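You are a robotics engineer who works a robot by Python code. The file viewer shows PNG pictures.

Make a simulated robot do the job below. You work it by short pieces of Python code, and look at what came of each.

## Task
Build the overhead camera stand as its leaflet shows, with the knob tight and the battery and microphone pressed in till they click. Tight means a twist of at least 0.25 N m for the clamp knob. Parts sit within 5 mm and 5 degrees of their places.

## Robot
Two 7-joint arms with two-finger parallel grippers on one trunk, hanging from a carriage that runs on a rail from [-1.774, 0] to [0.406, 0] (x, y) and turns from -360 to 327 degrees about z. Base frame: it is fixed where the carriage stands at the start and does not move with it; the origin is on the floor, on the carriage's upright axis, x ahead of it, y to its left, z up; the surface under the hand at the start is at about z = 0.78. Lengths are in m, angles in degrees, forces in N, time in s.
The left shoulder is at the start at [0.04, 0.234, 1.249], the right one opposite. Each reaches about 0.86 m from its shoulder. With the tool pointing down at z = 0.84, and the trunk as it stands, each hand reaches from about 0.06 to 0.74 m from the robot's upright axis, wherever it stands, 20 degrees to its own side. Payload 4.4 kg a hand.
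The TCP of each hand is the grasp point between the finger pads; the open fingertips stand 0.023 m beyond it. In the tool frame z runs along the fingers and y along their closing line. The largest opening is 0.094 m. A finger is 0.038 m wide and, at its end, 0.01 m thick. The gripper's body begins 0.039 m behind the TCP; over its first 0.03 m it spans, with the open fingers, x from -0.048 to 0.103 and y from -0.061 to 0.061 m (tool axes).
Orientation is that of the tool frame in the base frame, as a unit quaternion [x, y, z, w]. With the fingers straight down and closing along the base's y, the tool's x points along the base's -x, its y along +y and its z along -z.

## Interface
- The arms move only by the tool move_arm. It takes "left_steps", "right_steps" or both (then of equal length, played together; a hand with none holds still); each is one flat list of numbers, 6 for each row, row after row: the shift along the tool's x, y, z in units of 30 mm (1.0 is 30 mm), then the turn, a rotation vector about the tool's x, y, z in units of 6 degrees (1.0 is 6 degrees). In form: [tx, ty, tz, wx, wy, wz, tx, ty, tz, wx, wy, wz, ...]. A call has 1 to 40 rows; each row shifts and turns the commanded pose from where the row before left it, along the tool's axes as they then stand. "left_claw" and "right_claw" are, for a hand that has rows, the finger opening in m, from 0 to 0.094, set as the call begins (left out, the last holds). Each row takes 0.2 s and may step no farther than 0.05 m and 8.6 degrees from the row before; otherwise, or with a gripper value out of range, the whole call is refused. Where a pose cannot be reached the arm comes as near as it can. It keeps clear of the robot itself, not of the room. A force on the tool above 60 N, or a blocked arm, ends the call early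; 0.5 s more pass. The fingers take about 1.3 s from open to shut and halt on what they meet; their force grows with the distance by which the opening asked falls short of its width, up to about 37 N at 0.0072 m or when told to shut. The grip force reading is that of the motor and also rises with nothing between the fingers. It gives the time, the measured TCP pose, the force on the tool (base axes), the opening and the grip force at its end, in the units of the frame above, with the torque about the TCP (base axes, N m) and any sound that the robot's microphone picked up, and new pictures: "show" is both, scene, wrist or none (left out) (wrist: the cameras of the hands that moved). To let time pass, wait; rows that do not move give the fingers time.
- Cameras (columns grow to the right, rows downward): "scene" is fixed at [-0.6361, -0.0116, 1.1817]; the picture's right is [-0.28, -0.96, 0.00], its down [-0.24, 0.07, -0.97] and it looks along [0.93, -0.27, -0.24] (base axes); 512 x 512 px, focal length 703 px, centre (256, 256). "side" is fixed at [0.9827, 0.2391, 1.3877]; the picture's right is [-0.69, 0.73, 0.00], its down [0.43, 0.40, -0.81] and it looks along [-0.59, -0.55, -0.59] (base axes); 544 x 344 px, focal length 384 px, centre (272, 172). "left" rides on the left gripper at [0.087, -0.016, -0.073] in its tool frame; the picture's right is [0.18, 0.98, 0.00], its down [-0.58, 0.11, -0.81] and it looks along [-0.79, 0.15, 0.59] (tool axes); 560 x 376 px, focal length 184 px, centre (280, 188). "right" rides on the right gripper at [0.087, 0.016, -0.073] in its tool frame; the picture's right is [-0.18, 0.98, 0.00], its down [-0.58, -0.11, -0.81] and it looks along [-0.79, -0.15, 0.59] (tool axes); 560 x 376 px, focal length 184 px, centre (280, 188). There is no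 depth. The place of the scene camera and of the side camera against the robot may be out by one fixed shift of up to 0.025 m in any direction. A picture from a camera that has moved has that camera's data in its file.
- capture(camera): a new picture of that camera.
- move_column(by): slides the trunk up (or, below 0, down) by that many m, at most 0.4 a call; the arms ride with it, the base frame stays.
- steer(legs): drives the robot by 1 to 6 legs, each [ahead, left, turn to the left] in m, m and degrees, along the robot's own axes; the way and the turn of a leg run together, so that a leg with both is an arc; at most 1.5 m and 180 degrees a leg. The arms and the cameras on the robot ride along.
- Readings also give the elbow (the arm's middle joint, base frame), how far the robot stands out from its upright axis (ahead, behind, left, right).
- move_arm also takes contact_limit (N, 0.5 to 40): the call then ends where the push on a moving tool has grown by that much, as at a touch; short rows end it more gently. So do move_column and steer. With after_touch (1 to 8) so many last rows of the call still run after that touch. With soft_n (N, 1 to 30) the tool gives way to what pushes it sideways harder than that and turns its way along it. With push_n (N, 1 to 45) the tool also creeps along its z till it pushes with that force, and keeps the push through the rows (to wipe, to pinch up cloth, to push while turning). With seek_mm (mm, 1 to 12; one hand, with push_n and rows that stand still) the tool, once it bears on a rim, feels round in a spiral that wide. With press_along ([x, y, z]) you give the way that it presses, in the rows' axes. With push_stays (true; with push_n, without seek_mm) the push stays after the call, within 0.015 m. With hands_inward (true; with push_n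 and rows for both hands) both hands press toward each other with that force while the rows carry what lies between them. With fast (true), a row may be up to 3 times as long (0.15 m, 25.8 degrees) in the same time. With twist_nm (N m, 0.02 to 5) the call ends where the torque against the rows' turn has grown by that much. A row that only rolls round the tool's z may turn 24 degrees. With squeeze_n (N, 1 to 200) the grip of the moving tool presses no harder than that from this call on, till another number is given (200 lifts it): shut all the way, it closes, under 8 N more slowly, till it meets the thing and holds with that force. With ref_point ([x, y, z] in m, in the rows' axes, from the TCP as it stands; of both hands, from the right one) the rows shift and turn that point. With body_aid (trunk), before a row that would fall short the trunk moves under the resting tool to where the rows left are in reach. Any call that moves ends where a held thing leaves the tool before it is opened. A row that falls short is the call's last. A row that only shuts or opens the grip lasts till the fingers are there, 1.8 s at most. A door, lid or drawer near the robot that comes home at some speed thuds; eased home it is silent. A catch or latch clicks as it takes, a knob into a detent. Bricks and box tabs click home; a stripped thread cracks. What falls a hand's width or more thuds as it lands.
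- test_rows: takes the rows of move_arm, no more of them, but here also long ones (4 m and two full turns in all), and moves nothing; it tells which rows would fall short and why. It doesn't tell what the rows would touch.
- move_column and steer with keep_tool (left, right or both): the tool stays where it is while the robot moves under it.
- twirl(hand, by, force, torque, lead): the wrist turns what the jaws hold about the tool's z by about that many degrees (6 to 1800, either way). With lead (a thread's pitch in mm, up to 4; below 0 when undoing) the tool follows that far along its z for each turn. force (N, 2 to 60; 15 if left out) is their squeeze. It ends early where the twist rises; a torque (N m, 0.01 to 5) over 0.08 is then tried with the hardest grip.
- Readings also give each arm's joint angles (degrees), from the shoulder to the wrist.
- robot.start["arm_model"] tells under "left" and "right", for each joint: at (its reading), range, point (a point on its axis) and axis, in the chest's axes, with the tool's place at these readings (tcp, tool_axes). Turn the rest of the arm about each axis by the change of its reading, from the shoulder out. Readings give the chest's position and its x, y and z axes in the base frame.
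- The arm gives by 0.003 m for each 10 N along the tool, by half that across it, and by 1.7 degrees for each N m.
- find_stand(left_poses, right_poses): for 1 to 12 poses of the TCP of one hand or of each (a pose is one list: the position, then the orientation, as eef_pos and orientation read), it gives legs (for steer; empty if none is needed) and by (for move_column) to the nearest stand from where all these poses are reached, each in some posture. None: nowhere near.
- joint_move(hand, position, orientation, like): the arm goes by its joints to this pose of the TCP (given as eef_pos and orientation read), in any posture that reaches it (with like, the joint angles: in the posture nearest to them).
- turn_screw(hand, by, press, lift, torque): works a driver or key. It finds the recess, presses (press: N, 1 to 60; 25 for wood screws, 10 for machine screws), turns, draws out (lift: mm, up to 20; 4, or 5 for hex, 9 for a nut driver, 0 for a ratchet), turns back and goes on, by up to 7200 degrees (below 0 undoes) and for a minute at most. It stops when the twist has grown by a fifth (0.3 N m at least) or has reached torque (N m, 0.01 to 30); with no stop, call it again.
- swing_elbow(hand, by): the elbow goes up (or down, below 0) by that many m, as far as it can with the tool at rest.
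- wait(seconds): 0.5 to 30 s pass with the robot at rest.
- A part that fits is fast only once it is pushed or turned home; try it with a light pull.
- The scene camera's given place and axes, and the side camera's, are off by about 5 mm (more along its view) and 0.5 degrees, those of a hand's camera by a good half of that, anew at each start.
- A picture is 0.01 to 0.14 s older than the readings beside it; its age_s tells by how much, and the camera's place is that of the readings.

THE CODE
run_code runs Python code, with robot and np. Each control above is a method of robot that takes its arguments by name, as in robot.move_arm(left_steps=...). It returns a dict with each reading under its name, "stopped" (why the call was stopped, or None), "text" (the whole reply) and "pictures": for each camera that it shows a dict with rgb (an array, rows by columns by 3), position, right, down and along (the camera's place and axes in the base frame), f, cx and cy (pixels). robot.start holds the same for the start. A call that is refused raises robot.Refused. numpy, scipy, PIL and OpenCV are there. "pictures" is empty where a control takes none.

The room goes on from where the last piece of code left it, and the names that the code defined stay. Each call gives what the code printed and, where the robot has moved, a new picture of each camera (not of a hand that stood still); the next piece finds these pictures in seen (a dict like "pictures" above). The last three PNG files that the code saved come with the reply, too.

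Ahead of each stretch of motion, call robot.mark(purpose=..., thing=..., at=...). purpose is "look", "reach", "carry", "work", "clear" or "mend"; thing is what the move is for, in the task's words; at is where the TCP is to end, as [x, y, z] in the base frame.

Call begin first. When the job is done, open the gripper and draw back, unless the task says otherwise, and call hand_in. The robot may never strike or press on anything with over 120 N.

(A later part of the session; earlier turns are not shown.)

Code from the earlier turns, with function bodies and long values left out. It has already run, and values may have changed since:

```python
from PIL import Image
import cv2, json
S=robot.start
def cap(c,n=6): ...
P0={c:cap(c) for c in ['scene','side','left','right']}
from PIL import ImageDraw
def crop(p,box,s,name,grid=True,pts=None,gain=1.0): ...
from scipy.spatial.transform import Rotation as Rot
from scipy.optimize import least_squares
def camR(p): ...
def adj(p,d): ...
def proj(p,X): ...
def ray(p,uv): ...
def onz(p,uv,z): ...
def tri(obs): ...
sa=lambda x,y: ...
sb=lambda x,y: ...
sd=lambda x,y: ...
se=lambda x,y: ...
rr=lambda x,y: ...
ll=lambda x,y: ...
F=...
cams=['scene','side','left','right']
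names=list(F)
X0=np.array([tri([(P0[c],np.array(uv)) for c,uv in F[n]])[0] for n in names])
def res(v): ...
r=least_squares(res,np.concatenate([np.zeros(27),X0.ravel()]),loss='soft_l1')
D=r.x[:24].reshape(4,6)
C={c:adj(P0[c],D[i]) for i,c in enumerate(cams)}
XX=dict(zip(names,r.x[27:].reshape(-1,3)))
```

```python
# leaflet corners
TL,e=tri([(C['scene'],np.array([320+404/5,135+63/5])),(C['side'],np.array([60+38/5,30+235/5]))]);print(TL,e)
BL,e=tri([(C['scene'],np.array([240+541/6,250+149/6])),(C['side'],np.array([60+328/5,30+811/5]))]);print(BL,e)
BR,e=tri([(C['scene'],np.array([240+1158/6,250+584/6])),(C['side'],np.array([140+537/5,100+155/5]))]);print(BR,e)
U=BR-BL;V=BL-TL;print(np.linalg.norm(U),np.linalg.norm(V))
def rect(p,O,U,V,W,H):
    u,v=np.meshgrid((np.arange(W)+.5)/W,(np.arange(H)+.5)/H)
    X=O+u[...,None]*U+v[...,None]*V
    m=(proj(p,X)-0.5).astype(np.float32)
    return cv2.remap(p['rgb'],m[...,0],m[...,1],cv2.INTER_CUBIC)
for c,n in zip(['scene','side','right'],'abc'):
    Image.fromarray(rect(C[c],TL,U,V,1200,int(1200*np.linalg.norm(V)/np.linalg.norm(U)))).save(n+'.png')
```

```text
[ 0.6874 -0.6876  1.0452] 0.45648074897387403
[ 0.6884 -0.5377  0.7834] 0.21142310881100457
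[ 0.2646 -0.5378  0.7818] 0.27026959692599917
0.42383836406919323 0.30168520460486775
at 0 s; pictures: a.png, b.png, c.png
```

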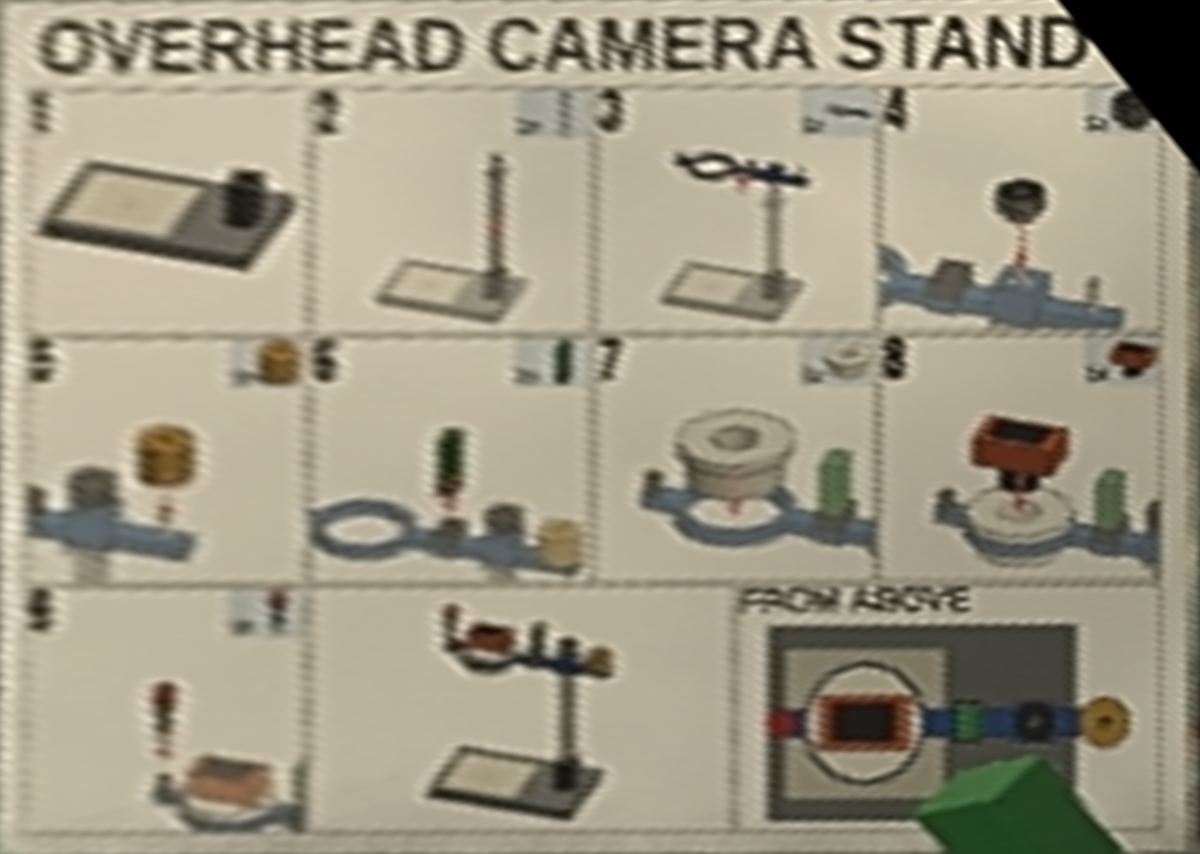

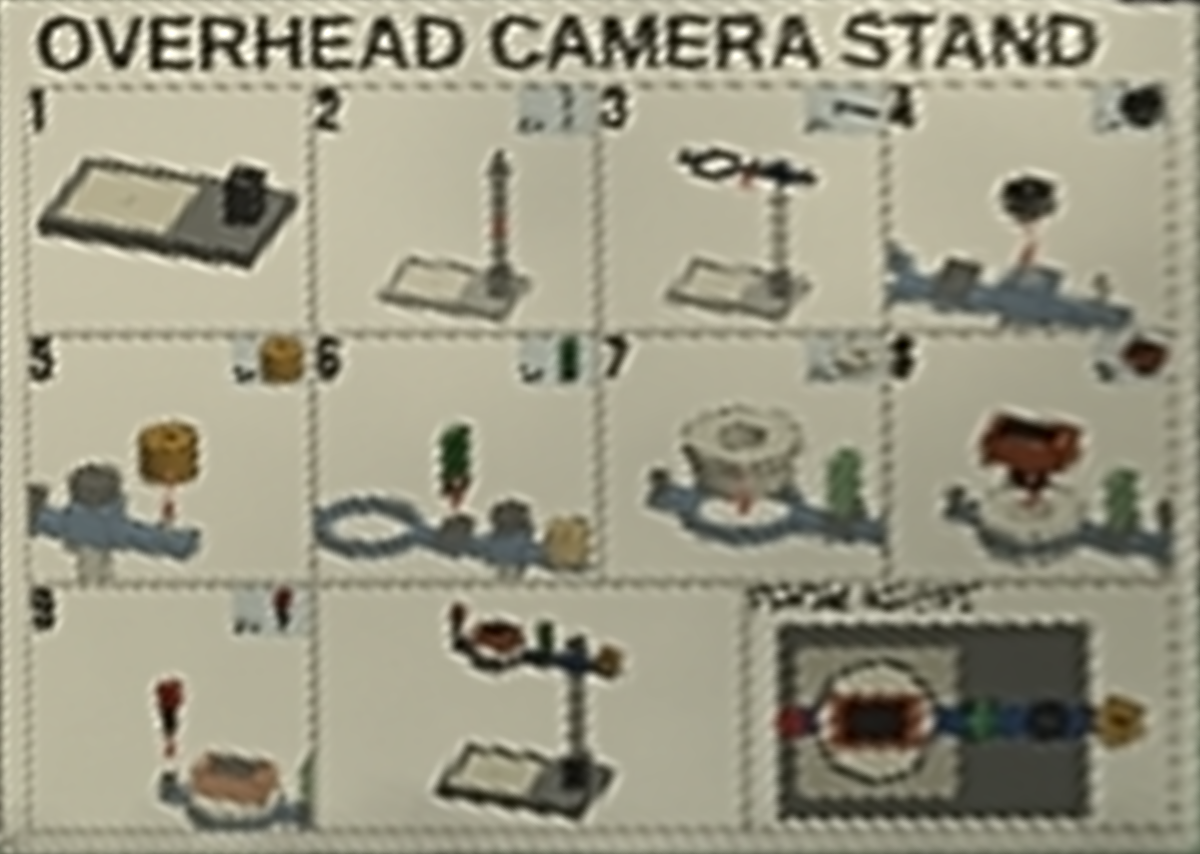

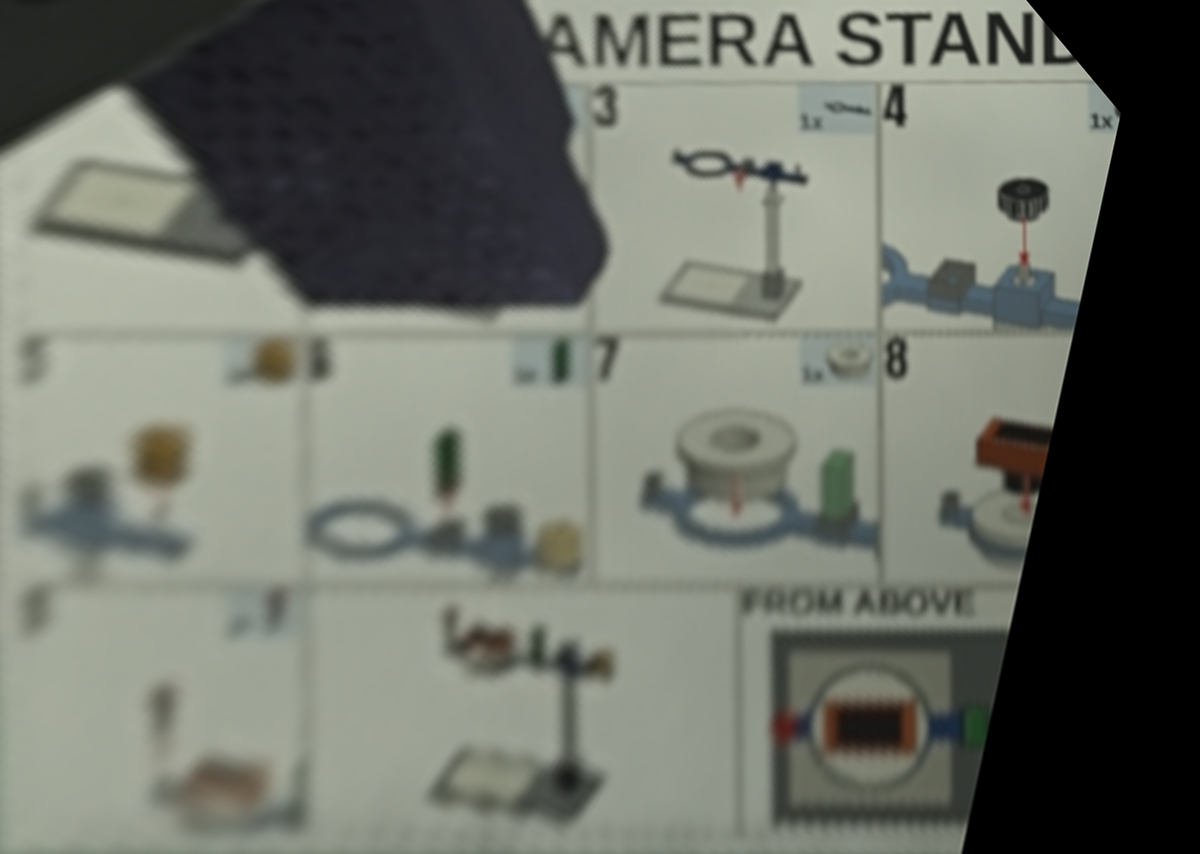

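```python
def box(c,size,R=None):
    c=np.array(c,float);h=np.array(size)/2;R=np.eye(3) if R is None else R
    L=[]
    for ax in range(3):
        o=[i for i in range(3) if i!=ax]
        for a in (-1,1):
            for b in (-1,1):
                p=np.zeros(3);p[o[0]]=a*h[o[0]];p[o[1]]=b*h[o[1]]
                q=p.copy();p[ax]=-h[ax];q[ax]=h[ax]
                L.append(np.array([c+R@p,c+R@q]))
    return L
def circ(c,r,R=None,n=48):
    R=np.eye(3) if R is None else R
    t=np.linspace(0,2*np.pi,n+1)
    return [np.array(c)+(np.stack([r*np.cos(t),r*np.sin(t),0*t],1))@R.T]
def Rz(a): return Rot.from_euler('z',a,degrees=True).as_matrix()
def Ry(a): return Rot.from_euler('y',a,degrees=True).as_matrix()
def Rx(a): return Rot.from_euler('x',a,degrees=True).as_matrix()
def view(p,box_,s,lines=(),gain=1.0,grid=True):
    a=p['rgb']
    if gain!=1: a=(255*(a/255.)**(1/gain)).astype(np.uint8)
    box_=[int(b) for b in box_]
    im=Image.fromarray(a).crop(box_)
    im=im.resize((int(im.width*s),int(im.height*s)),Image.BICUBIC)
    d=ImageDraw.Draw(im)
    if grid:
        st=10 if s>=4 else 20
        for x in range((box_[0]//st+1)*st,box_[2],st):
            X=(x-box_[0])*s; d.line([X,0,X,8],fill=(255,255,0)); d.text((X+2,8),str(x),fill=(255,255,0))
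        for y in range((box_[1]//st+1)*st,box_[3],st):
            Y=(y-box_[1])*s; d.line([0,Y,8,Y],fill=(255,255,0)); d.text((10,Y-4),str(y),fill=(255,255,0))
    for L in lines:
        q=(proj(p,L)-box_[:2])*s
        d.line([tuple(x) for x in q],fill=(255,0,255))
    return im
def vat(p,X,w,h,s,lines=(),gain=1.0):
    u=proj(p,X).round().astype(int)
    b=(u[0]-w//2,u[1]-h//2,u[0]+w//2,u[1]+h//2); print('box',[int(x) for x in b],'s',s)
    return view(p,b,s,lines,gain)
def cat(ims,name,vert=False):
    if vert:
        o=Image.new('RGB',(max(i.width for i in ims),sum(i.height for i in ims)));y=0
        for i in ims:o.paste(i,(0,y));y+=i.height
    else:
        o=Image.new('RGB',(sum(i.width for i in ims),max(i.height for i in ims)));x=0
        for i in ims:o.paste(i,(x,0));x+=i.width
    o.save(name)
yp,zp=-0.3535,0.801
Lp=box([0.502,yp,zp],[0.24,0.02,0.02])+box([0.380,yp,zp],[0.004,0.032,0.040])+box([0.365,yp,zp],[0.026,0.014,0.016])+circ([0.338,yp,zp],0.003,Ry(90))
Ls=box([0.377,-0.2185,0.827],[0.039,0.039,0.061])+box([0.377,-0.2185,0.8575],[0.021,0.021,0.0])
cat([vat(C['scene'],[0.37,yp,zp],44,44,14),vat(C['scene'],[0.37,yp,zp],44,44,14,Lp)],'a.png')
cat([vat(C['side'],[0.37,yp,zp],44,44,14),vat(C['side'],[0.37,yp,zp],44,44,14,Lp)],'b.png')
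cat([vat(C['scene'],[0.377,-0.2185,0.85],44,44,14,Ls,2),vat(C['side'],[0.377,-0.2185,0.84],44,44,14,Ls,2)],'c.png')
r=robot.test_rows(right_steps=[0,4,10,0,0,0]);print(r)
```

```text
box [276, 303, 320, 347] s 14
box [276, 303, 320, 347] s 14
box [244, 141, 288, 185] s 14
box [244, 141, 288, 185] s 14
box [192, 280, 236, 324] s 14
box [282, 150, 326, 194] s 14
{'stopped': None, 'text': 'every row is in reach', 'every row is in reach': '', 'pictures': {}}
at 0 s; pictures: scene, side, a.png, b.png, c.png
```

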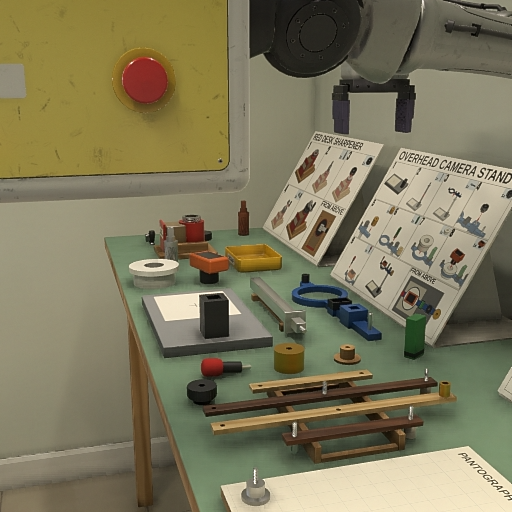

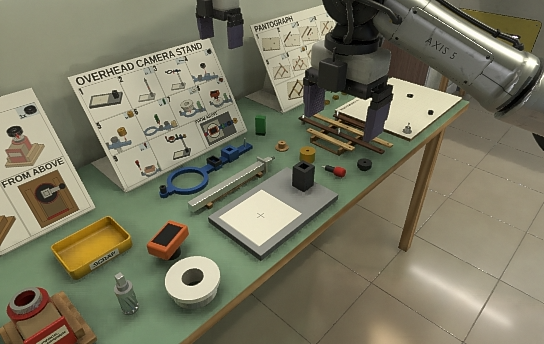

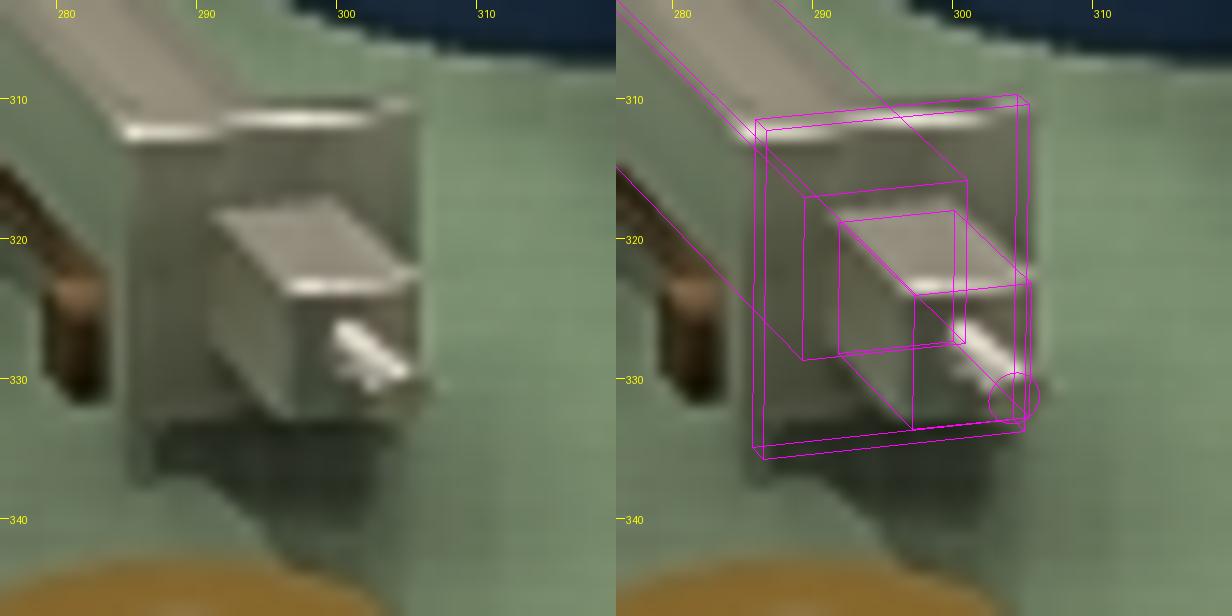

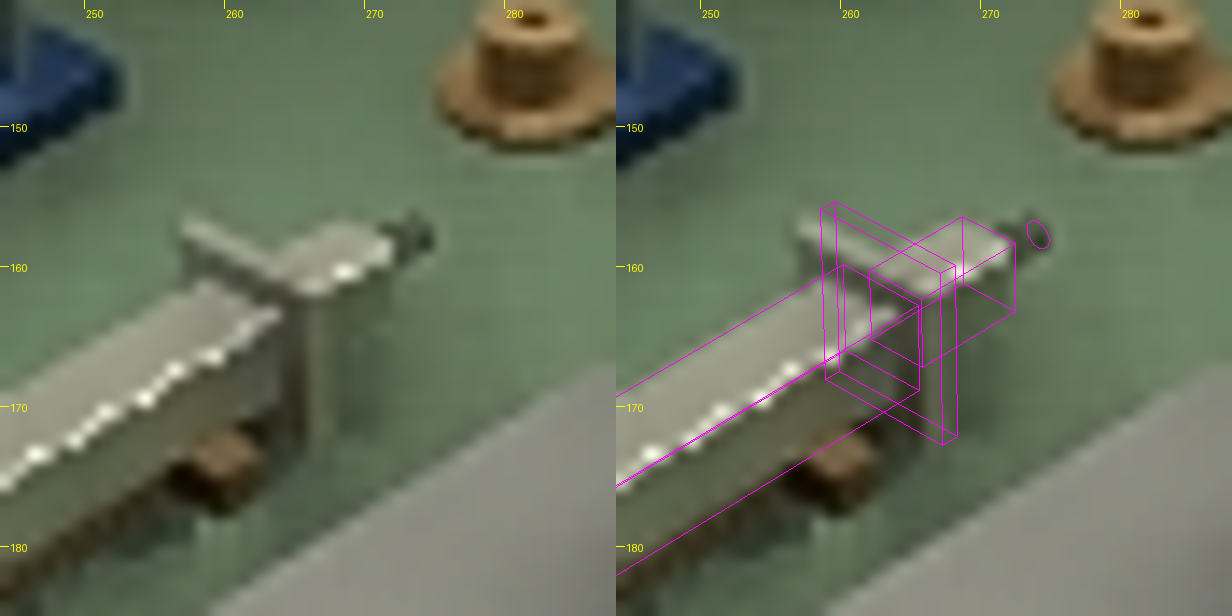

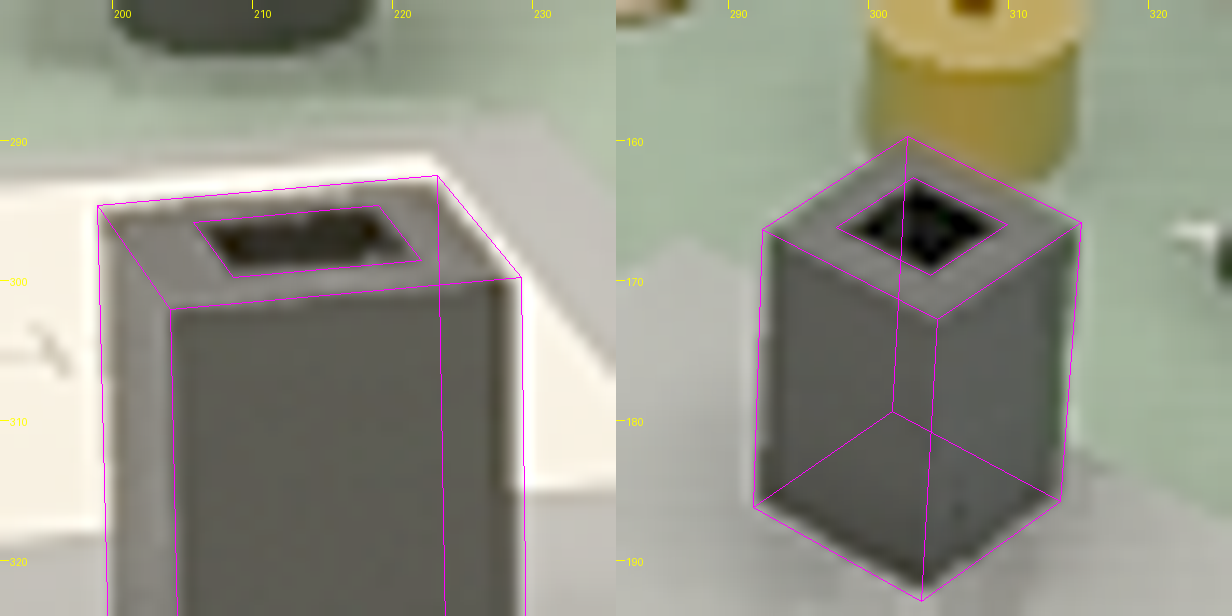

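```python
AM=S['arm_model']
def fk(h,q):
    m=AM[h];R=np.eye(3);t=np.zeros(3);pts=[]
    for i in range(7):
        a=np.array(m['axis'][i]);a=a/np.linalg.norm(a);p=np.array(m['point'][i])
        pts.append(R@p+t)
        Ri=Rot.from_rotvec(a*np.radians(q[i]-m['at'][i])).as_matrix()
        t=t+R@(p-Ri@p);R=R@Ri
    return R@np.array(m['tcp'])+t,R@np.array(m['tool_axes']).T,np.array(pts)
def ik(h,p,R,chest,q0,hd=0):
    rg=np.array(AM[h]['range']);H=Rz(hd)
    p=H.T@(np.array(p)-chest);R=H.T@R
    def f(q):
        a,B,_=fk(h,q)
        u=(q-rg.mean(1))/(rg[:,1]-rg[:,0])*2
        return np.concatenate([(a-p)*1000,Rot.from_matrix(R.T@B).as_rotvec()*200,(q-q0)*0.003,u**7*0.5])
    r=least_squares(f,np.clip(q0,rg[:,0]+.5,rg[:,1]-.5),bounds=(rg[:,0],rg[:,1]))
    return r.x,np.linalg.norm(r.fun[:6]),fk(h,r.x)[2]@H.T+chest
DOWN=np.diag([-1.,1,-1])
HY=np.array([[0,0,1.],[1,0,0],[0,1,0]]).T
def Q(R): return Rot.from_matrix(R).as_quat().tolist()
poses=[('post',[0.48,-0.3535,0.81],DOWN),('ins0',[0.377,-0.2185,1.02],HY),('ins1',[0.377,-0.2185,0.94],HY),('back',[0.377,-0.30,0.96],HY),('arm',[0.43,-0.464,0.805],DOWN),('armtop',[0.40,-0.2185,1.12],DOWN),('knob',[0.1876,-0.1587,0.805],DOWN),('knobtop',[0.377,-0.2185,1.13],DOWN),('w',[0.257,-0.30,0.81],DOWN),('wtop',[0.316,-0.2185,1.13],DOWN),('bat',[0.2465,-0.4956,0.835],DOWN),('battop',[0.433,-0.2185,1.16],DOWN)]
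for dz in (0.12,0.18,0.24):
    q=np.array(S['right_joint angles']);print(dz)
    for n,p,R in poses:
        q,e,pts=ik('right',p,R,np.array([0,0,1.249+dz]),q);print(' ',n,q.round(0),round(e,2),pts[3].round(2))
print(robot.find_stand(right_poses=[list(p)+Q(R) for n,p,R in poses])['text'])
```

```text
0.12
  post [ 25.  37. -45.  72.  46. -72.  22.] 0.0 [ 0.19 -0.44  1.1 ]
  ins0 [ -2.  34. -11.  98. 123. -77.  89.] 0.0 [ 0.06 -0.44  1.05]
  ins1 [ -1.  29. -13.  84. 120. -82.  77.] 0.0 [ 0.07 -0.41  1.04]
  back [ -1.  36.  -9.  80. 127. -89.  76.] 0.0 [ 0.07 -0.45  1.06]
  arm [ 18.  48. -42.  71.  55. -64.  12.] 0.0 [ 0.15 -0.5   1.12]
  armtop [ 64.  53. -75. 127.  74. -94.  71.] 0.0 [ 0.27 -0.52  1.27]
  knob [ 24.  42. -95. 114.  22. -72.  87.] 0.0 [ 0.16 -0.46  1.09]
  knobtop [ 73.  56. -86. 132.  77. -89.  76.] 0.0 [ 0.27 -0.53  1.3 ]
  w [ 35.  58. -99. 109.  35. -54.  73.] 0.0 [ 0.17 -0.53  1.18]
  wtop [ 77.  59. -93. 143.  75. -87.  84.] 0.0 [ 0.25 -0.54  1.32]
  bat [  42.   77. -105.  100.   55.  -34.   44.] 0.0 [ 0.11 -0.59  1.28]
  battop [ 88.  52. -96. 122.  85. -84.  70.] 0.0 [ 0.29 -0.51  1.36]
0.18
  post [ 26.  31. -47.  57.  46. -63.  16.] 0.0 [ 0.2  -0.41  1.14]
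  ins0 [ -1.  31. -14.  88. 122. -80.  80.] 0.0 [ 0.06 -0.42  1.1 ]
  ins1 [  3.  26. -17.  69. 120. -85.  67.] 0.0 [ 0.09 -0.39  1.09]
  back [  4.  34. -15.  66. 127. -91.  66.] 0.0 [ 0.09 -0.44  1.12]
  arm [ 22.  42. -49.  56.  57. -56.   7.] 0.0 [ 0.17 -0.47  1.17]
  armtop [ 54.  52. -73. 123.  65. -92.  68.] 0.0 [ 0.25 -0.51  1.29]
  knob [ 18.  38. -90. 102.  20. -66.  82.] 0.0 [ 0.14 -0.44  1.13]
  knobtop [ 61.  54. -82. 128.  67. -88.  73.] 0.0 [ 0.26 -0.52  1.32]
  w [ 28.  52. -94.  97.  34. -50.  69.] 0.0 [ 0.16 -0.51  1.2 ]
  wtop [ 64.  58. -90. 139.  64. -86.  82.] 0.0 [ 0.24 -0.53  1.33]
  bat [  34.   69. -101.   89.   55.  -29.   43.] 0.0 [ 0.13 -0.57  1.29]
  battop [ 78.  52. -94. 120.  77. -82.  69.] 0.0 [ 0.29 -0.51  1.37]
0.24
  post [ 30.  22. -48.  33.  49. -51.   5.] 0.0 [ 0.24 -0.35  1.19]
  ins0 [  2.  29. -18.  75. 123. -83.  70.] 0.0 [ 0.08 -0.41  1.16]
  ins1 [  9.  23. -22.  50. 121. -89.  55.] 0.0 [ 0.13 -0.37  1.15]
  back [ 11.  30. -24.  47. 128. -95.  53.] 0.0 [ 0.13 -0.41  1.17]
  arm [ 29.  32. -60.  31.  69. -44.  -6.] 0.0 [ 0.21 -0.41  1.21]
  armtop [ 46.  50. -72. 118.  58. -88.  65.] 0.0 [ 0.24 -0.5   1.31]
  knob [ 13.  32. -86.  88.  18. -58.  77.] 0.0 [ 0.12 -0.41  1.17]
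  knobtop [ 50.  52. -79. 123.  59. -86.  70.] 0.0 [ 0.24 -0.51  1.33]
  w [ 22.  45. -89.  84.  34. -44.  63.] 0.0 [ 0.15 -0.48  1.22]
  wtop [ 51.  56. -86. 133.  55. -84.  78.] 0.0 [ 0.22 -0.53  1.34]
  bat [ 26.  61. -96.  75.  60. -25.  36.] 0.0 [ 0.13 -0.55  1.3 ]
  battop [ 67.  50. -90. 116.  69. -80.  67.] 0.0 [ 0.28 -0.5   1.39]
legs: []
by: 0.0
at 0 s; pictures: scene, side
```

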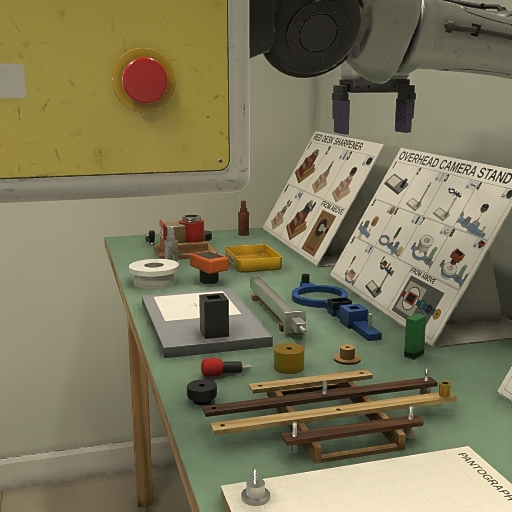

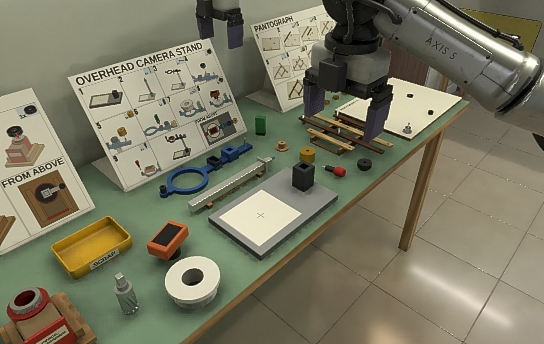

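```python
from scipy.spatial.transform import Slerp
from scipy.ndimage import gaussian_filter1d
L=dict(S)
def upd(r,h='right',pr=True):
    global L
    L.update({k:v for k,v in r.items() if k!='pictures'})
    if pr:
        skip=('left_' if h=='right' else 'right_','trunk','stands','chest axes','robot x')
        print('\n'.join(l for l in r['text'].split('\n') if not l.startswith(skip)));print('--')
    return r
def pose(h='right'): return np.array(L[h+'_eef_pos']),Rot.from_quat(L[h+'_orientation']).as_matrix()
def rows_of(ps,Rs):
    out=[]
    for i in range(1,len(ps)):
        out+=list(Rs[i-1].T@(ps[i]-ps[i-1])/0.03)+list(np.degrees(Rot.from_matrix(Rs[i-1].T@Rs[i]).as_rotvec())/6)
    return [float(x) for x in out]
def plan(wps,h='right',v=0.04,w=7.5,blend=0.8,start=None,ease=True):
    p0,R0=pose(h) if start is None else start
    ps=[p0];Rs=[R0]
    for p,R in wps: ps.append(np.array(p,float));Rs.append(Rs[-1] if R is None else R)
    T=[0]
    for i in range(1,len(ps)):
        T.append(T[-1]+max(np.linalg.norm(ps[i]-ps[i-1])/v,np.degrees(Rot.from_matrix(Rs[i-1].T@Rs[i]).magnitude())/w,1e-3))
    T=np.array(T);dt=0.02;pad=int(4*blend/dt)+2
    t=np.linspace(0,T[-1],max(3,int(T[-1]/dt)))
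    Pp=np.stack([np.interp(t,T,np.array(ps)[:,k]) for k in range(3)],1)
    qs=Slerp(T,Rot.from_matrix(Rs))(t).as_quat()
    for i in range(1,len(qs)):
        if qs[i]@qs[i-1]<0: qs[i]*=-1
    A=np.hstack([Pp,qs])
    if len(wps)>1 and blend>0:
        Ap=np.pad(A,((pad,pad),(0,0)),mode='reflect',reflect_type='odd')
        A=gaussian_filter1d(Ap,blend/dt,axis=0)[pad:-pad]
    if ease:
        n=max(2,int(np.ceil(T[-1]+1.0)));sp=np.ones(n);sp[0]=sp[-1]=0.5
    else:
        n=max(1,int(np.ceil(T[-1])));sp=np.ones(n)
    s=np.concatenate([[0],np.cumsum(sp)])/sp.sum()*T[-1]
    B=np.stack([np.interp(s,t,A[:,k]) for k in range(7)],1)
    return B[:,:3],Rot.from_quat(B[:,3:]).as_matrix()
def go(wps,h='right',claw=None,v=0.04,w=7.5,blend=0.8,test=False,start=None,ease=True,tail=0,**kw):
    ps,Rs=plan(wps,h,v,w,blend,start,ease);rows=rows_of(ps,Rs)+[0.0]*6*tail
    if test:
        t=robot.test_rows(**{h+'_steps':rows})['text'];print(len(rows)//6,'rows:',t);return t.startswith('every')
    a={h+'_steps':rows}
    if claw is not None:a[h+'_claw']=claw
    return upd(robot.move_arm(**a,**kw),h)
def still(n=1,h='right',claw=None,**kw):
    a={h+'_steps':[0.0]*6*n}
    if claw is not None:a[h+'_claw']=claw
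    return upd(robot.move_arm(**a,**kw),h)
def mark(purpose,thing,at): robot.mark(purpose=purpose,thing=thing,at=[float(x) for x in at])
DC={c:D[i].copy() for i,c in enumerate(cams)};SH=np.array([-0.0015,0.012,0.0042])
def fix(c,p):
    q=adj(p,DC[c]);q['raw']=p;q['name']=c
    if c in('scene','side'):q['position']=q['position']+SH
    return q
def shot(c,n=4):
    p=cap(c,n)
    if c in('left','right'):p['tcp']=pose(c)
    return fix(c,p)
mark('reach','post',[0.48,-0.3535,0.808])
upd(robot.move_column(by=0.17,keep_tool='right'))
P1={c:shot(c) for c in cams}
wp=[([0.46,-0.37,0.97],DOWN),([0.48,-0.3535,0.865],DOWN)]
if go(wp,test=True): go(wp,claw=0.05)
P2={c:shot(c) for c in cams}
Lp=box([0.504,yp,zp],[0.236,0.02,0.02])+box([0.384,yp,zp],[0.004,0.034,0.034])+box([0.368,yp,zp],[0.028,0.014,0.014])
view(P2['right'],(0,0,560,376),2.4,Lp).save('a.png')
```

```text
t: 3.1
right_eef_pos: [0.3873, -0.4774, 1.124]
right_orientation: [-0.001, 1.0, -0.002, 0.0]
right_force: [-1.1, 0.4, 0.4]
right_ft_torque: [0.01, -0.02, 0.01]
right_grip_width: 0.0939
right_gripper_force: 0.1
right_joint angles: [10.7, 77.3, -22.9, 112.1, 73.8, -83.9, 26.7]
right_elbow: [0.0847, -0.5953, 1.3287]
chest position: [0.0009, 0.0009, 1.4164]
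--
9 rows: every row is in reach
t: 5.4
right_eef_pos: [0.4802, -0.3537, 0.8652]
right_orientation: [-0.001, 1.0, -0.001, -0.001]
right_force: [0.6, -0.5, 0.1]
right_ft_torque: [0.03, -0.01, -0.01]
right_grip_width: 0.0498
right_gripper_force: 0.0
right_joint angles: [23.4, 36.9, -41.7, 73.5, 44.6, -74.1, 20.6]
right_elbow: [0.1837, -0.4423, 1.1427]
right joints allow a turn about the tool's z of: [210.0, -200.0]
chest position: [0.0009, 0.0008, 1.4164]
--
at 5 s; pictures: scene, right, left, side, a.png
```

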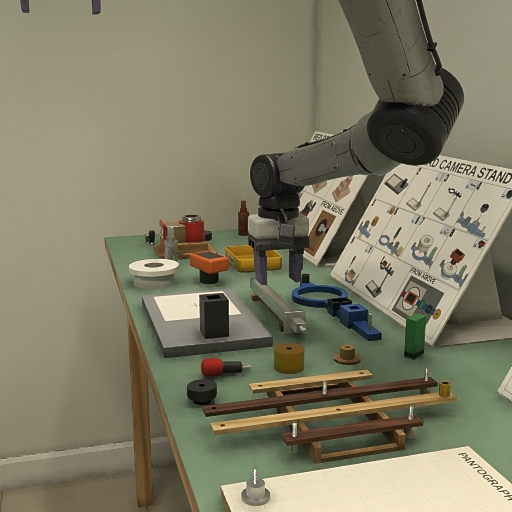

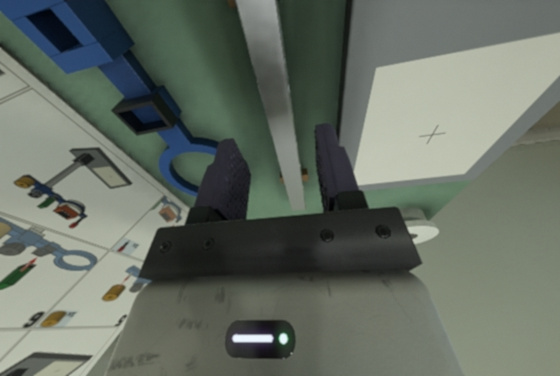

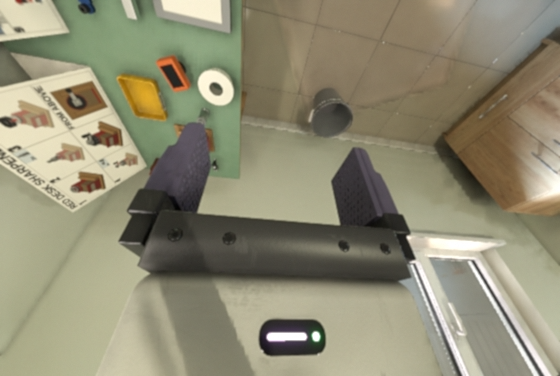

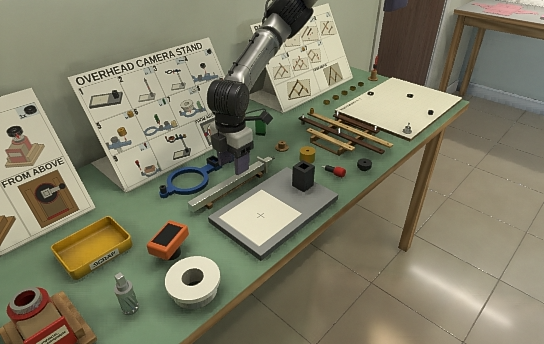

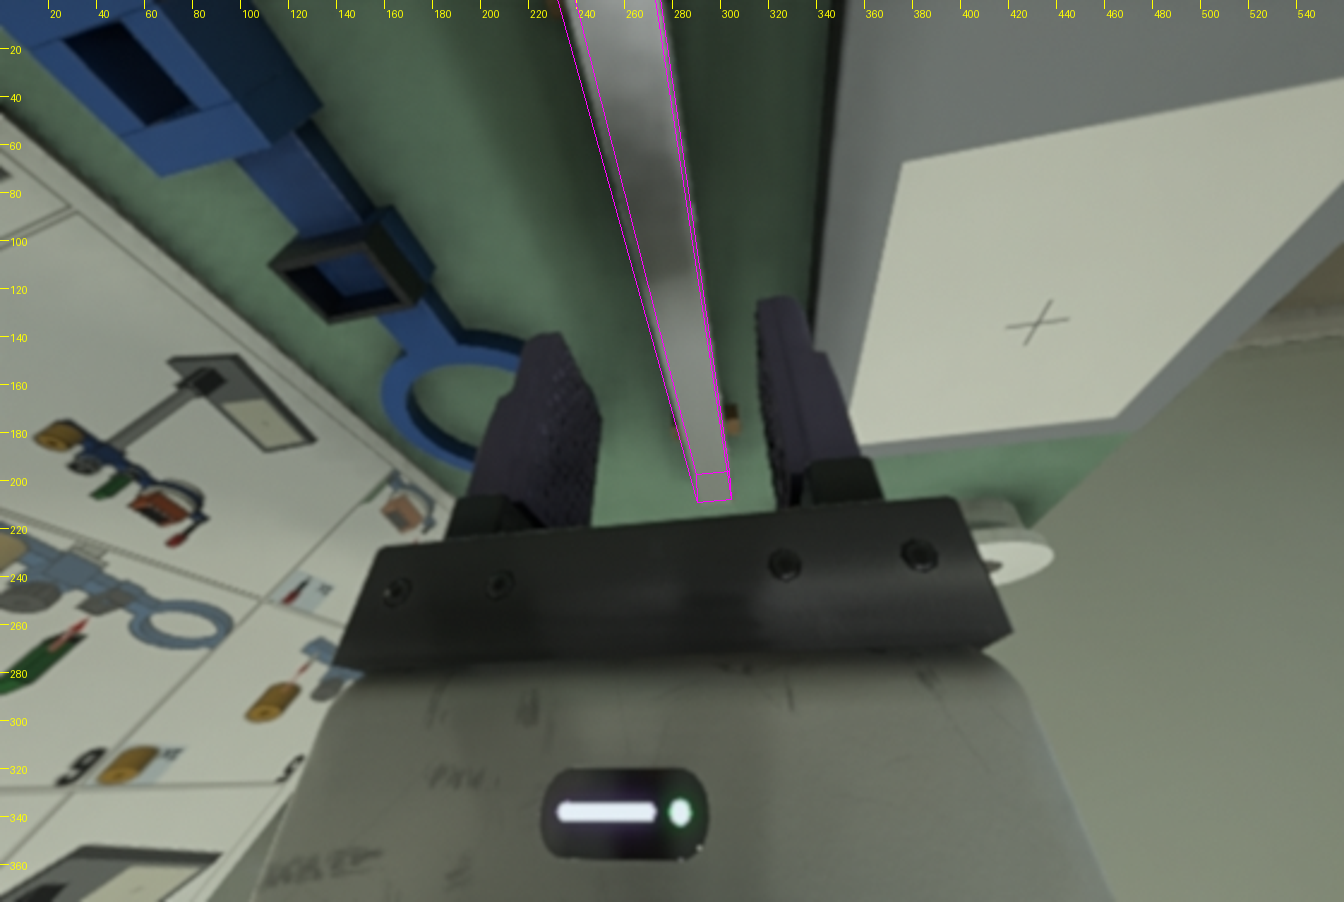

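```python
def fing(p,wd,xw=0.019):
    t,R=p['tcp'] if isinstance(p,dict) else p
    return box(t+R@[0,wd/2+0.005,-0.008],[2*xw,0.01,0.062],R)+box(t+R@[0,-wd/2-0.005,-0.008],[2*xw,0.01,0.062],R)
view(P2['right'],(180,110,380,230),7,fing(P2['right'],0.0498),2).save('a.png')
view(P1['right'],(150,100,430,230),5,fing(P1['right'],0.0939),2).save('b.png')
fl=fing(P2['right'],0.0498)
cat([vat(P2['scene'],pose()[0],70,70,10,fl,1.5),vat(P2['side'],pose()[0],60,70,10,fl,1.5)],'c.png')
```

```text
box [242, 234, 312, 304] s 10
box [204, 125, 264, 195] s 10
at 5 s; pictures: a.png, b.png, c.png
```

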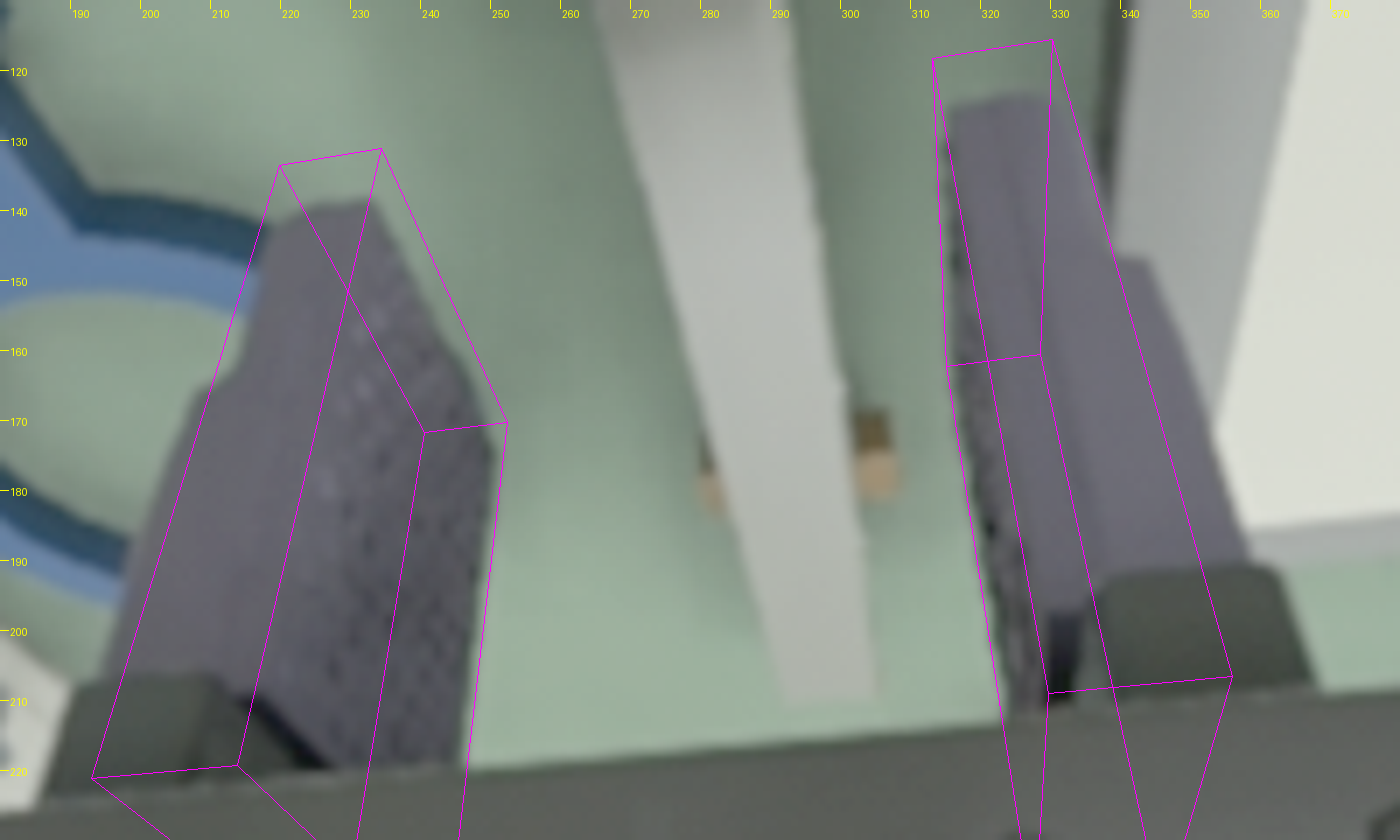

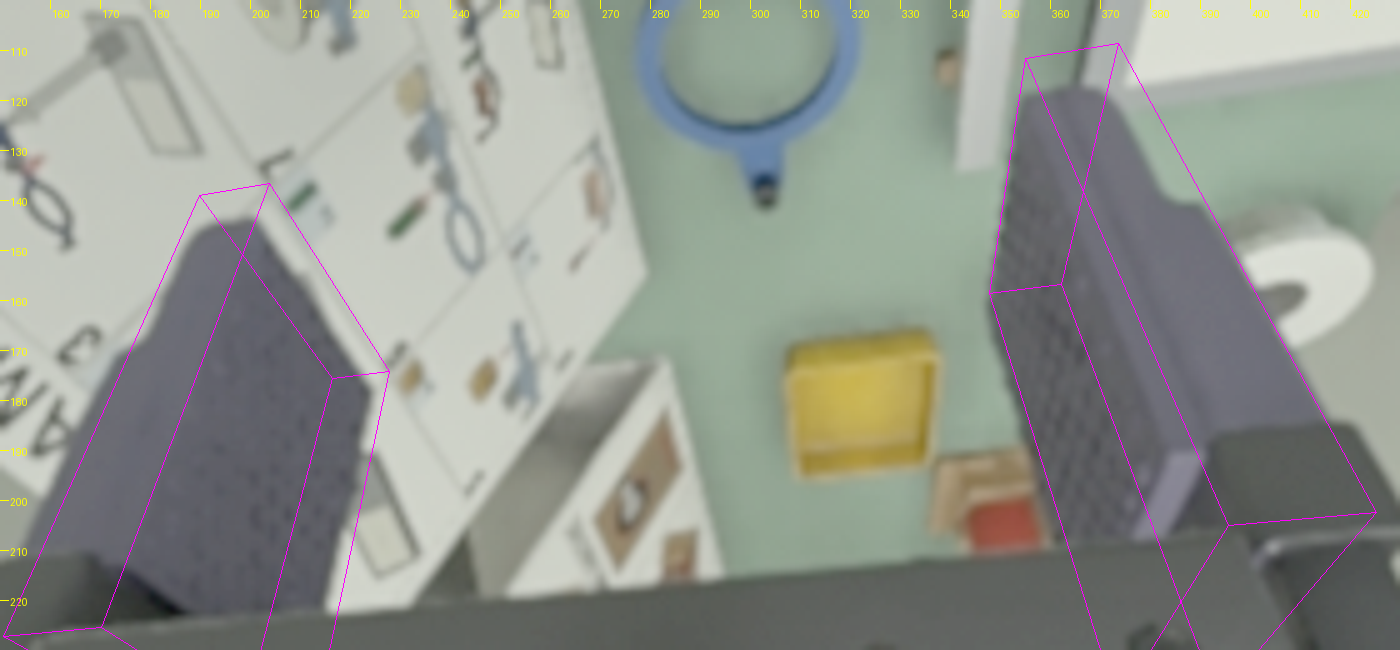

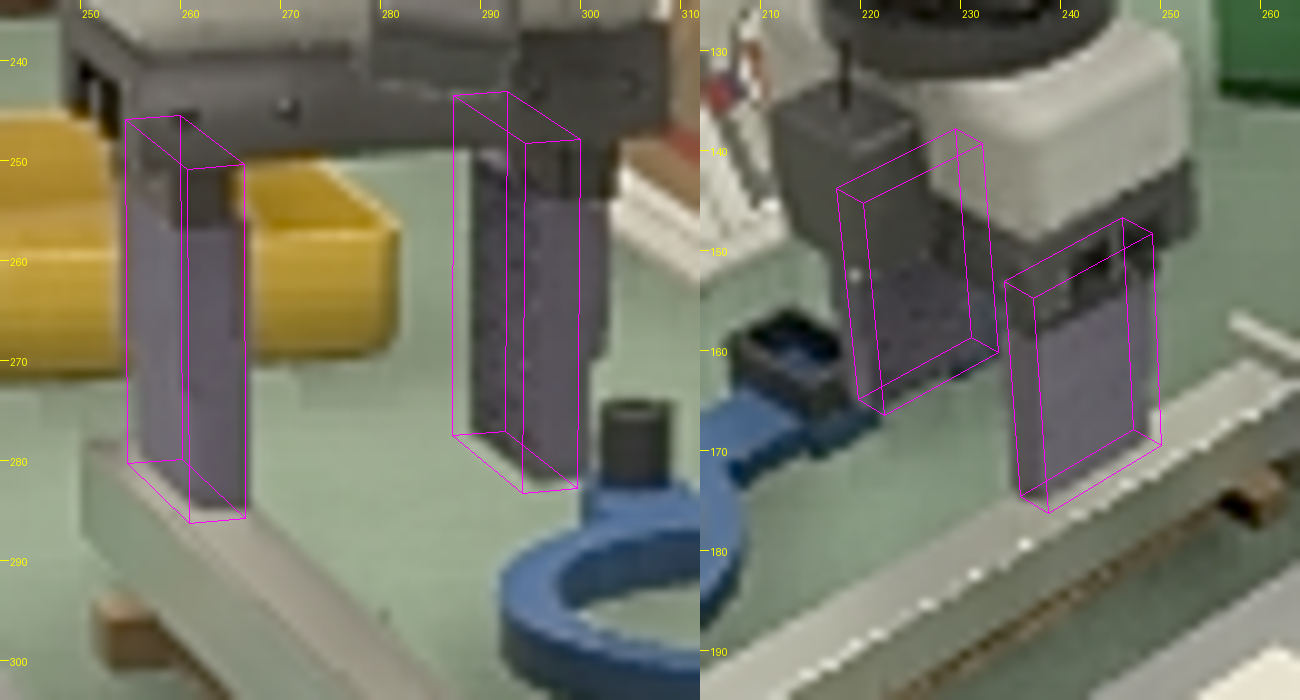

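```python
view(P2['right'],(0,0,240,200),6,(),1.8).save('a.png')
view(P2['right'],(340,20,560,200),5,()).save('b.png')
cat([view(P0['side'],(150,130,260,205),11,(),1.6)],'c.png')
```

```text
at 5 s; pictures: a.png, b.png, c.png
```

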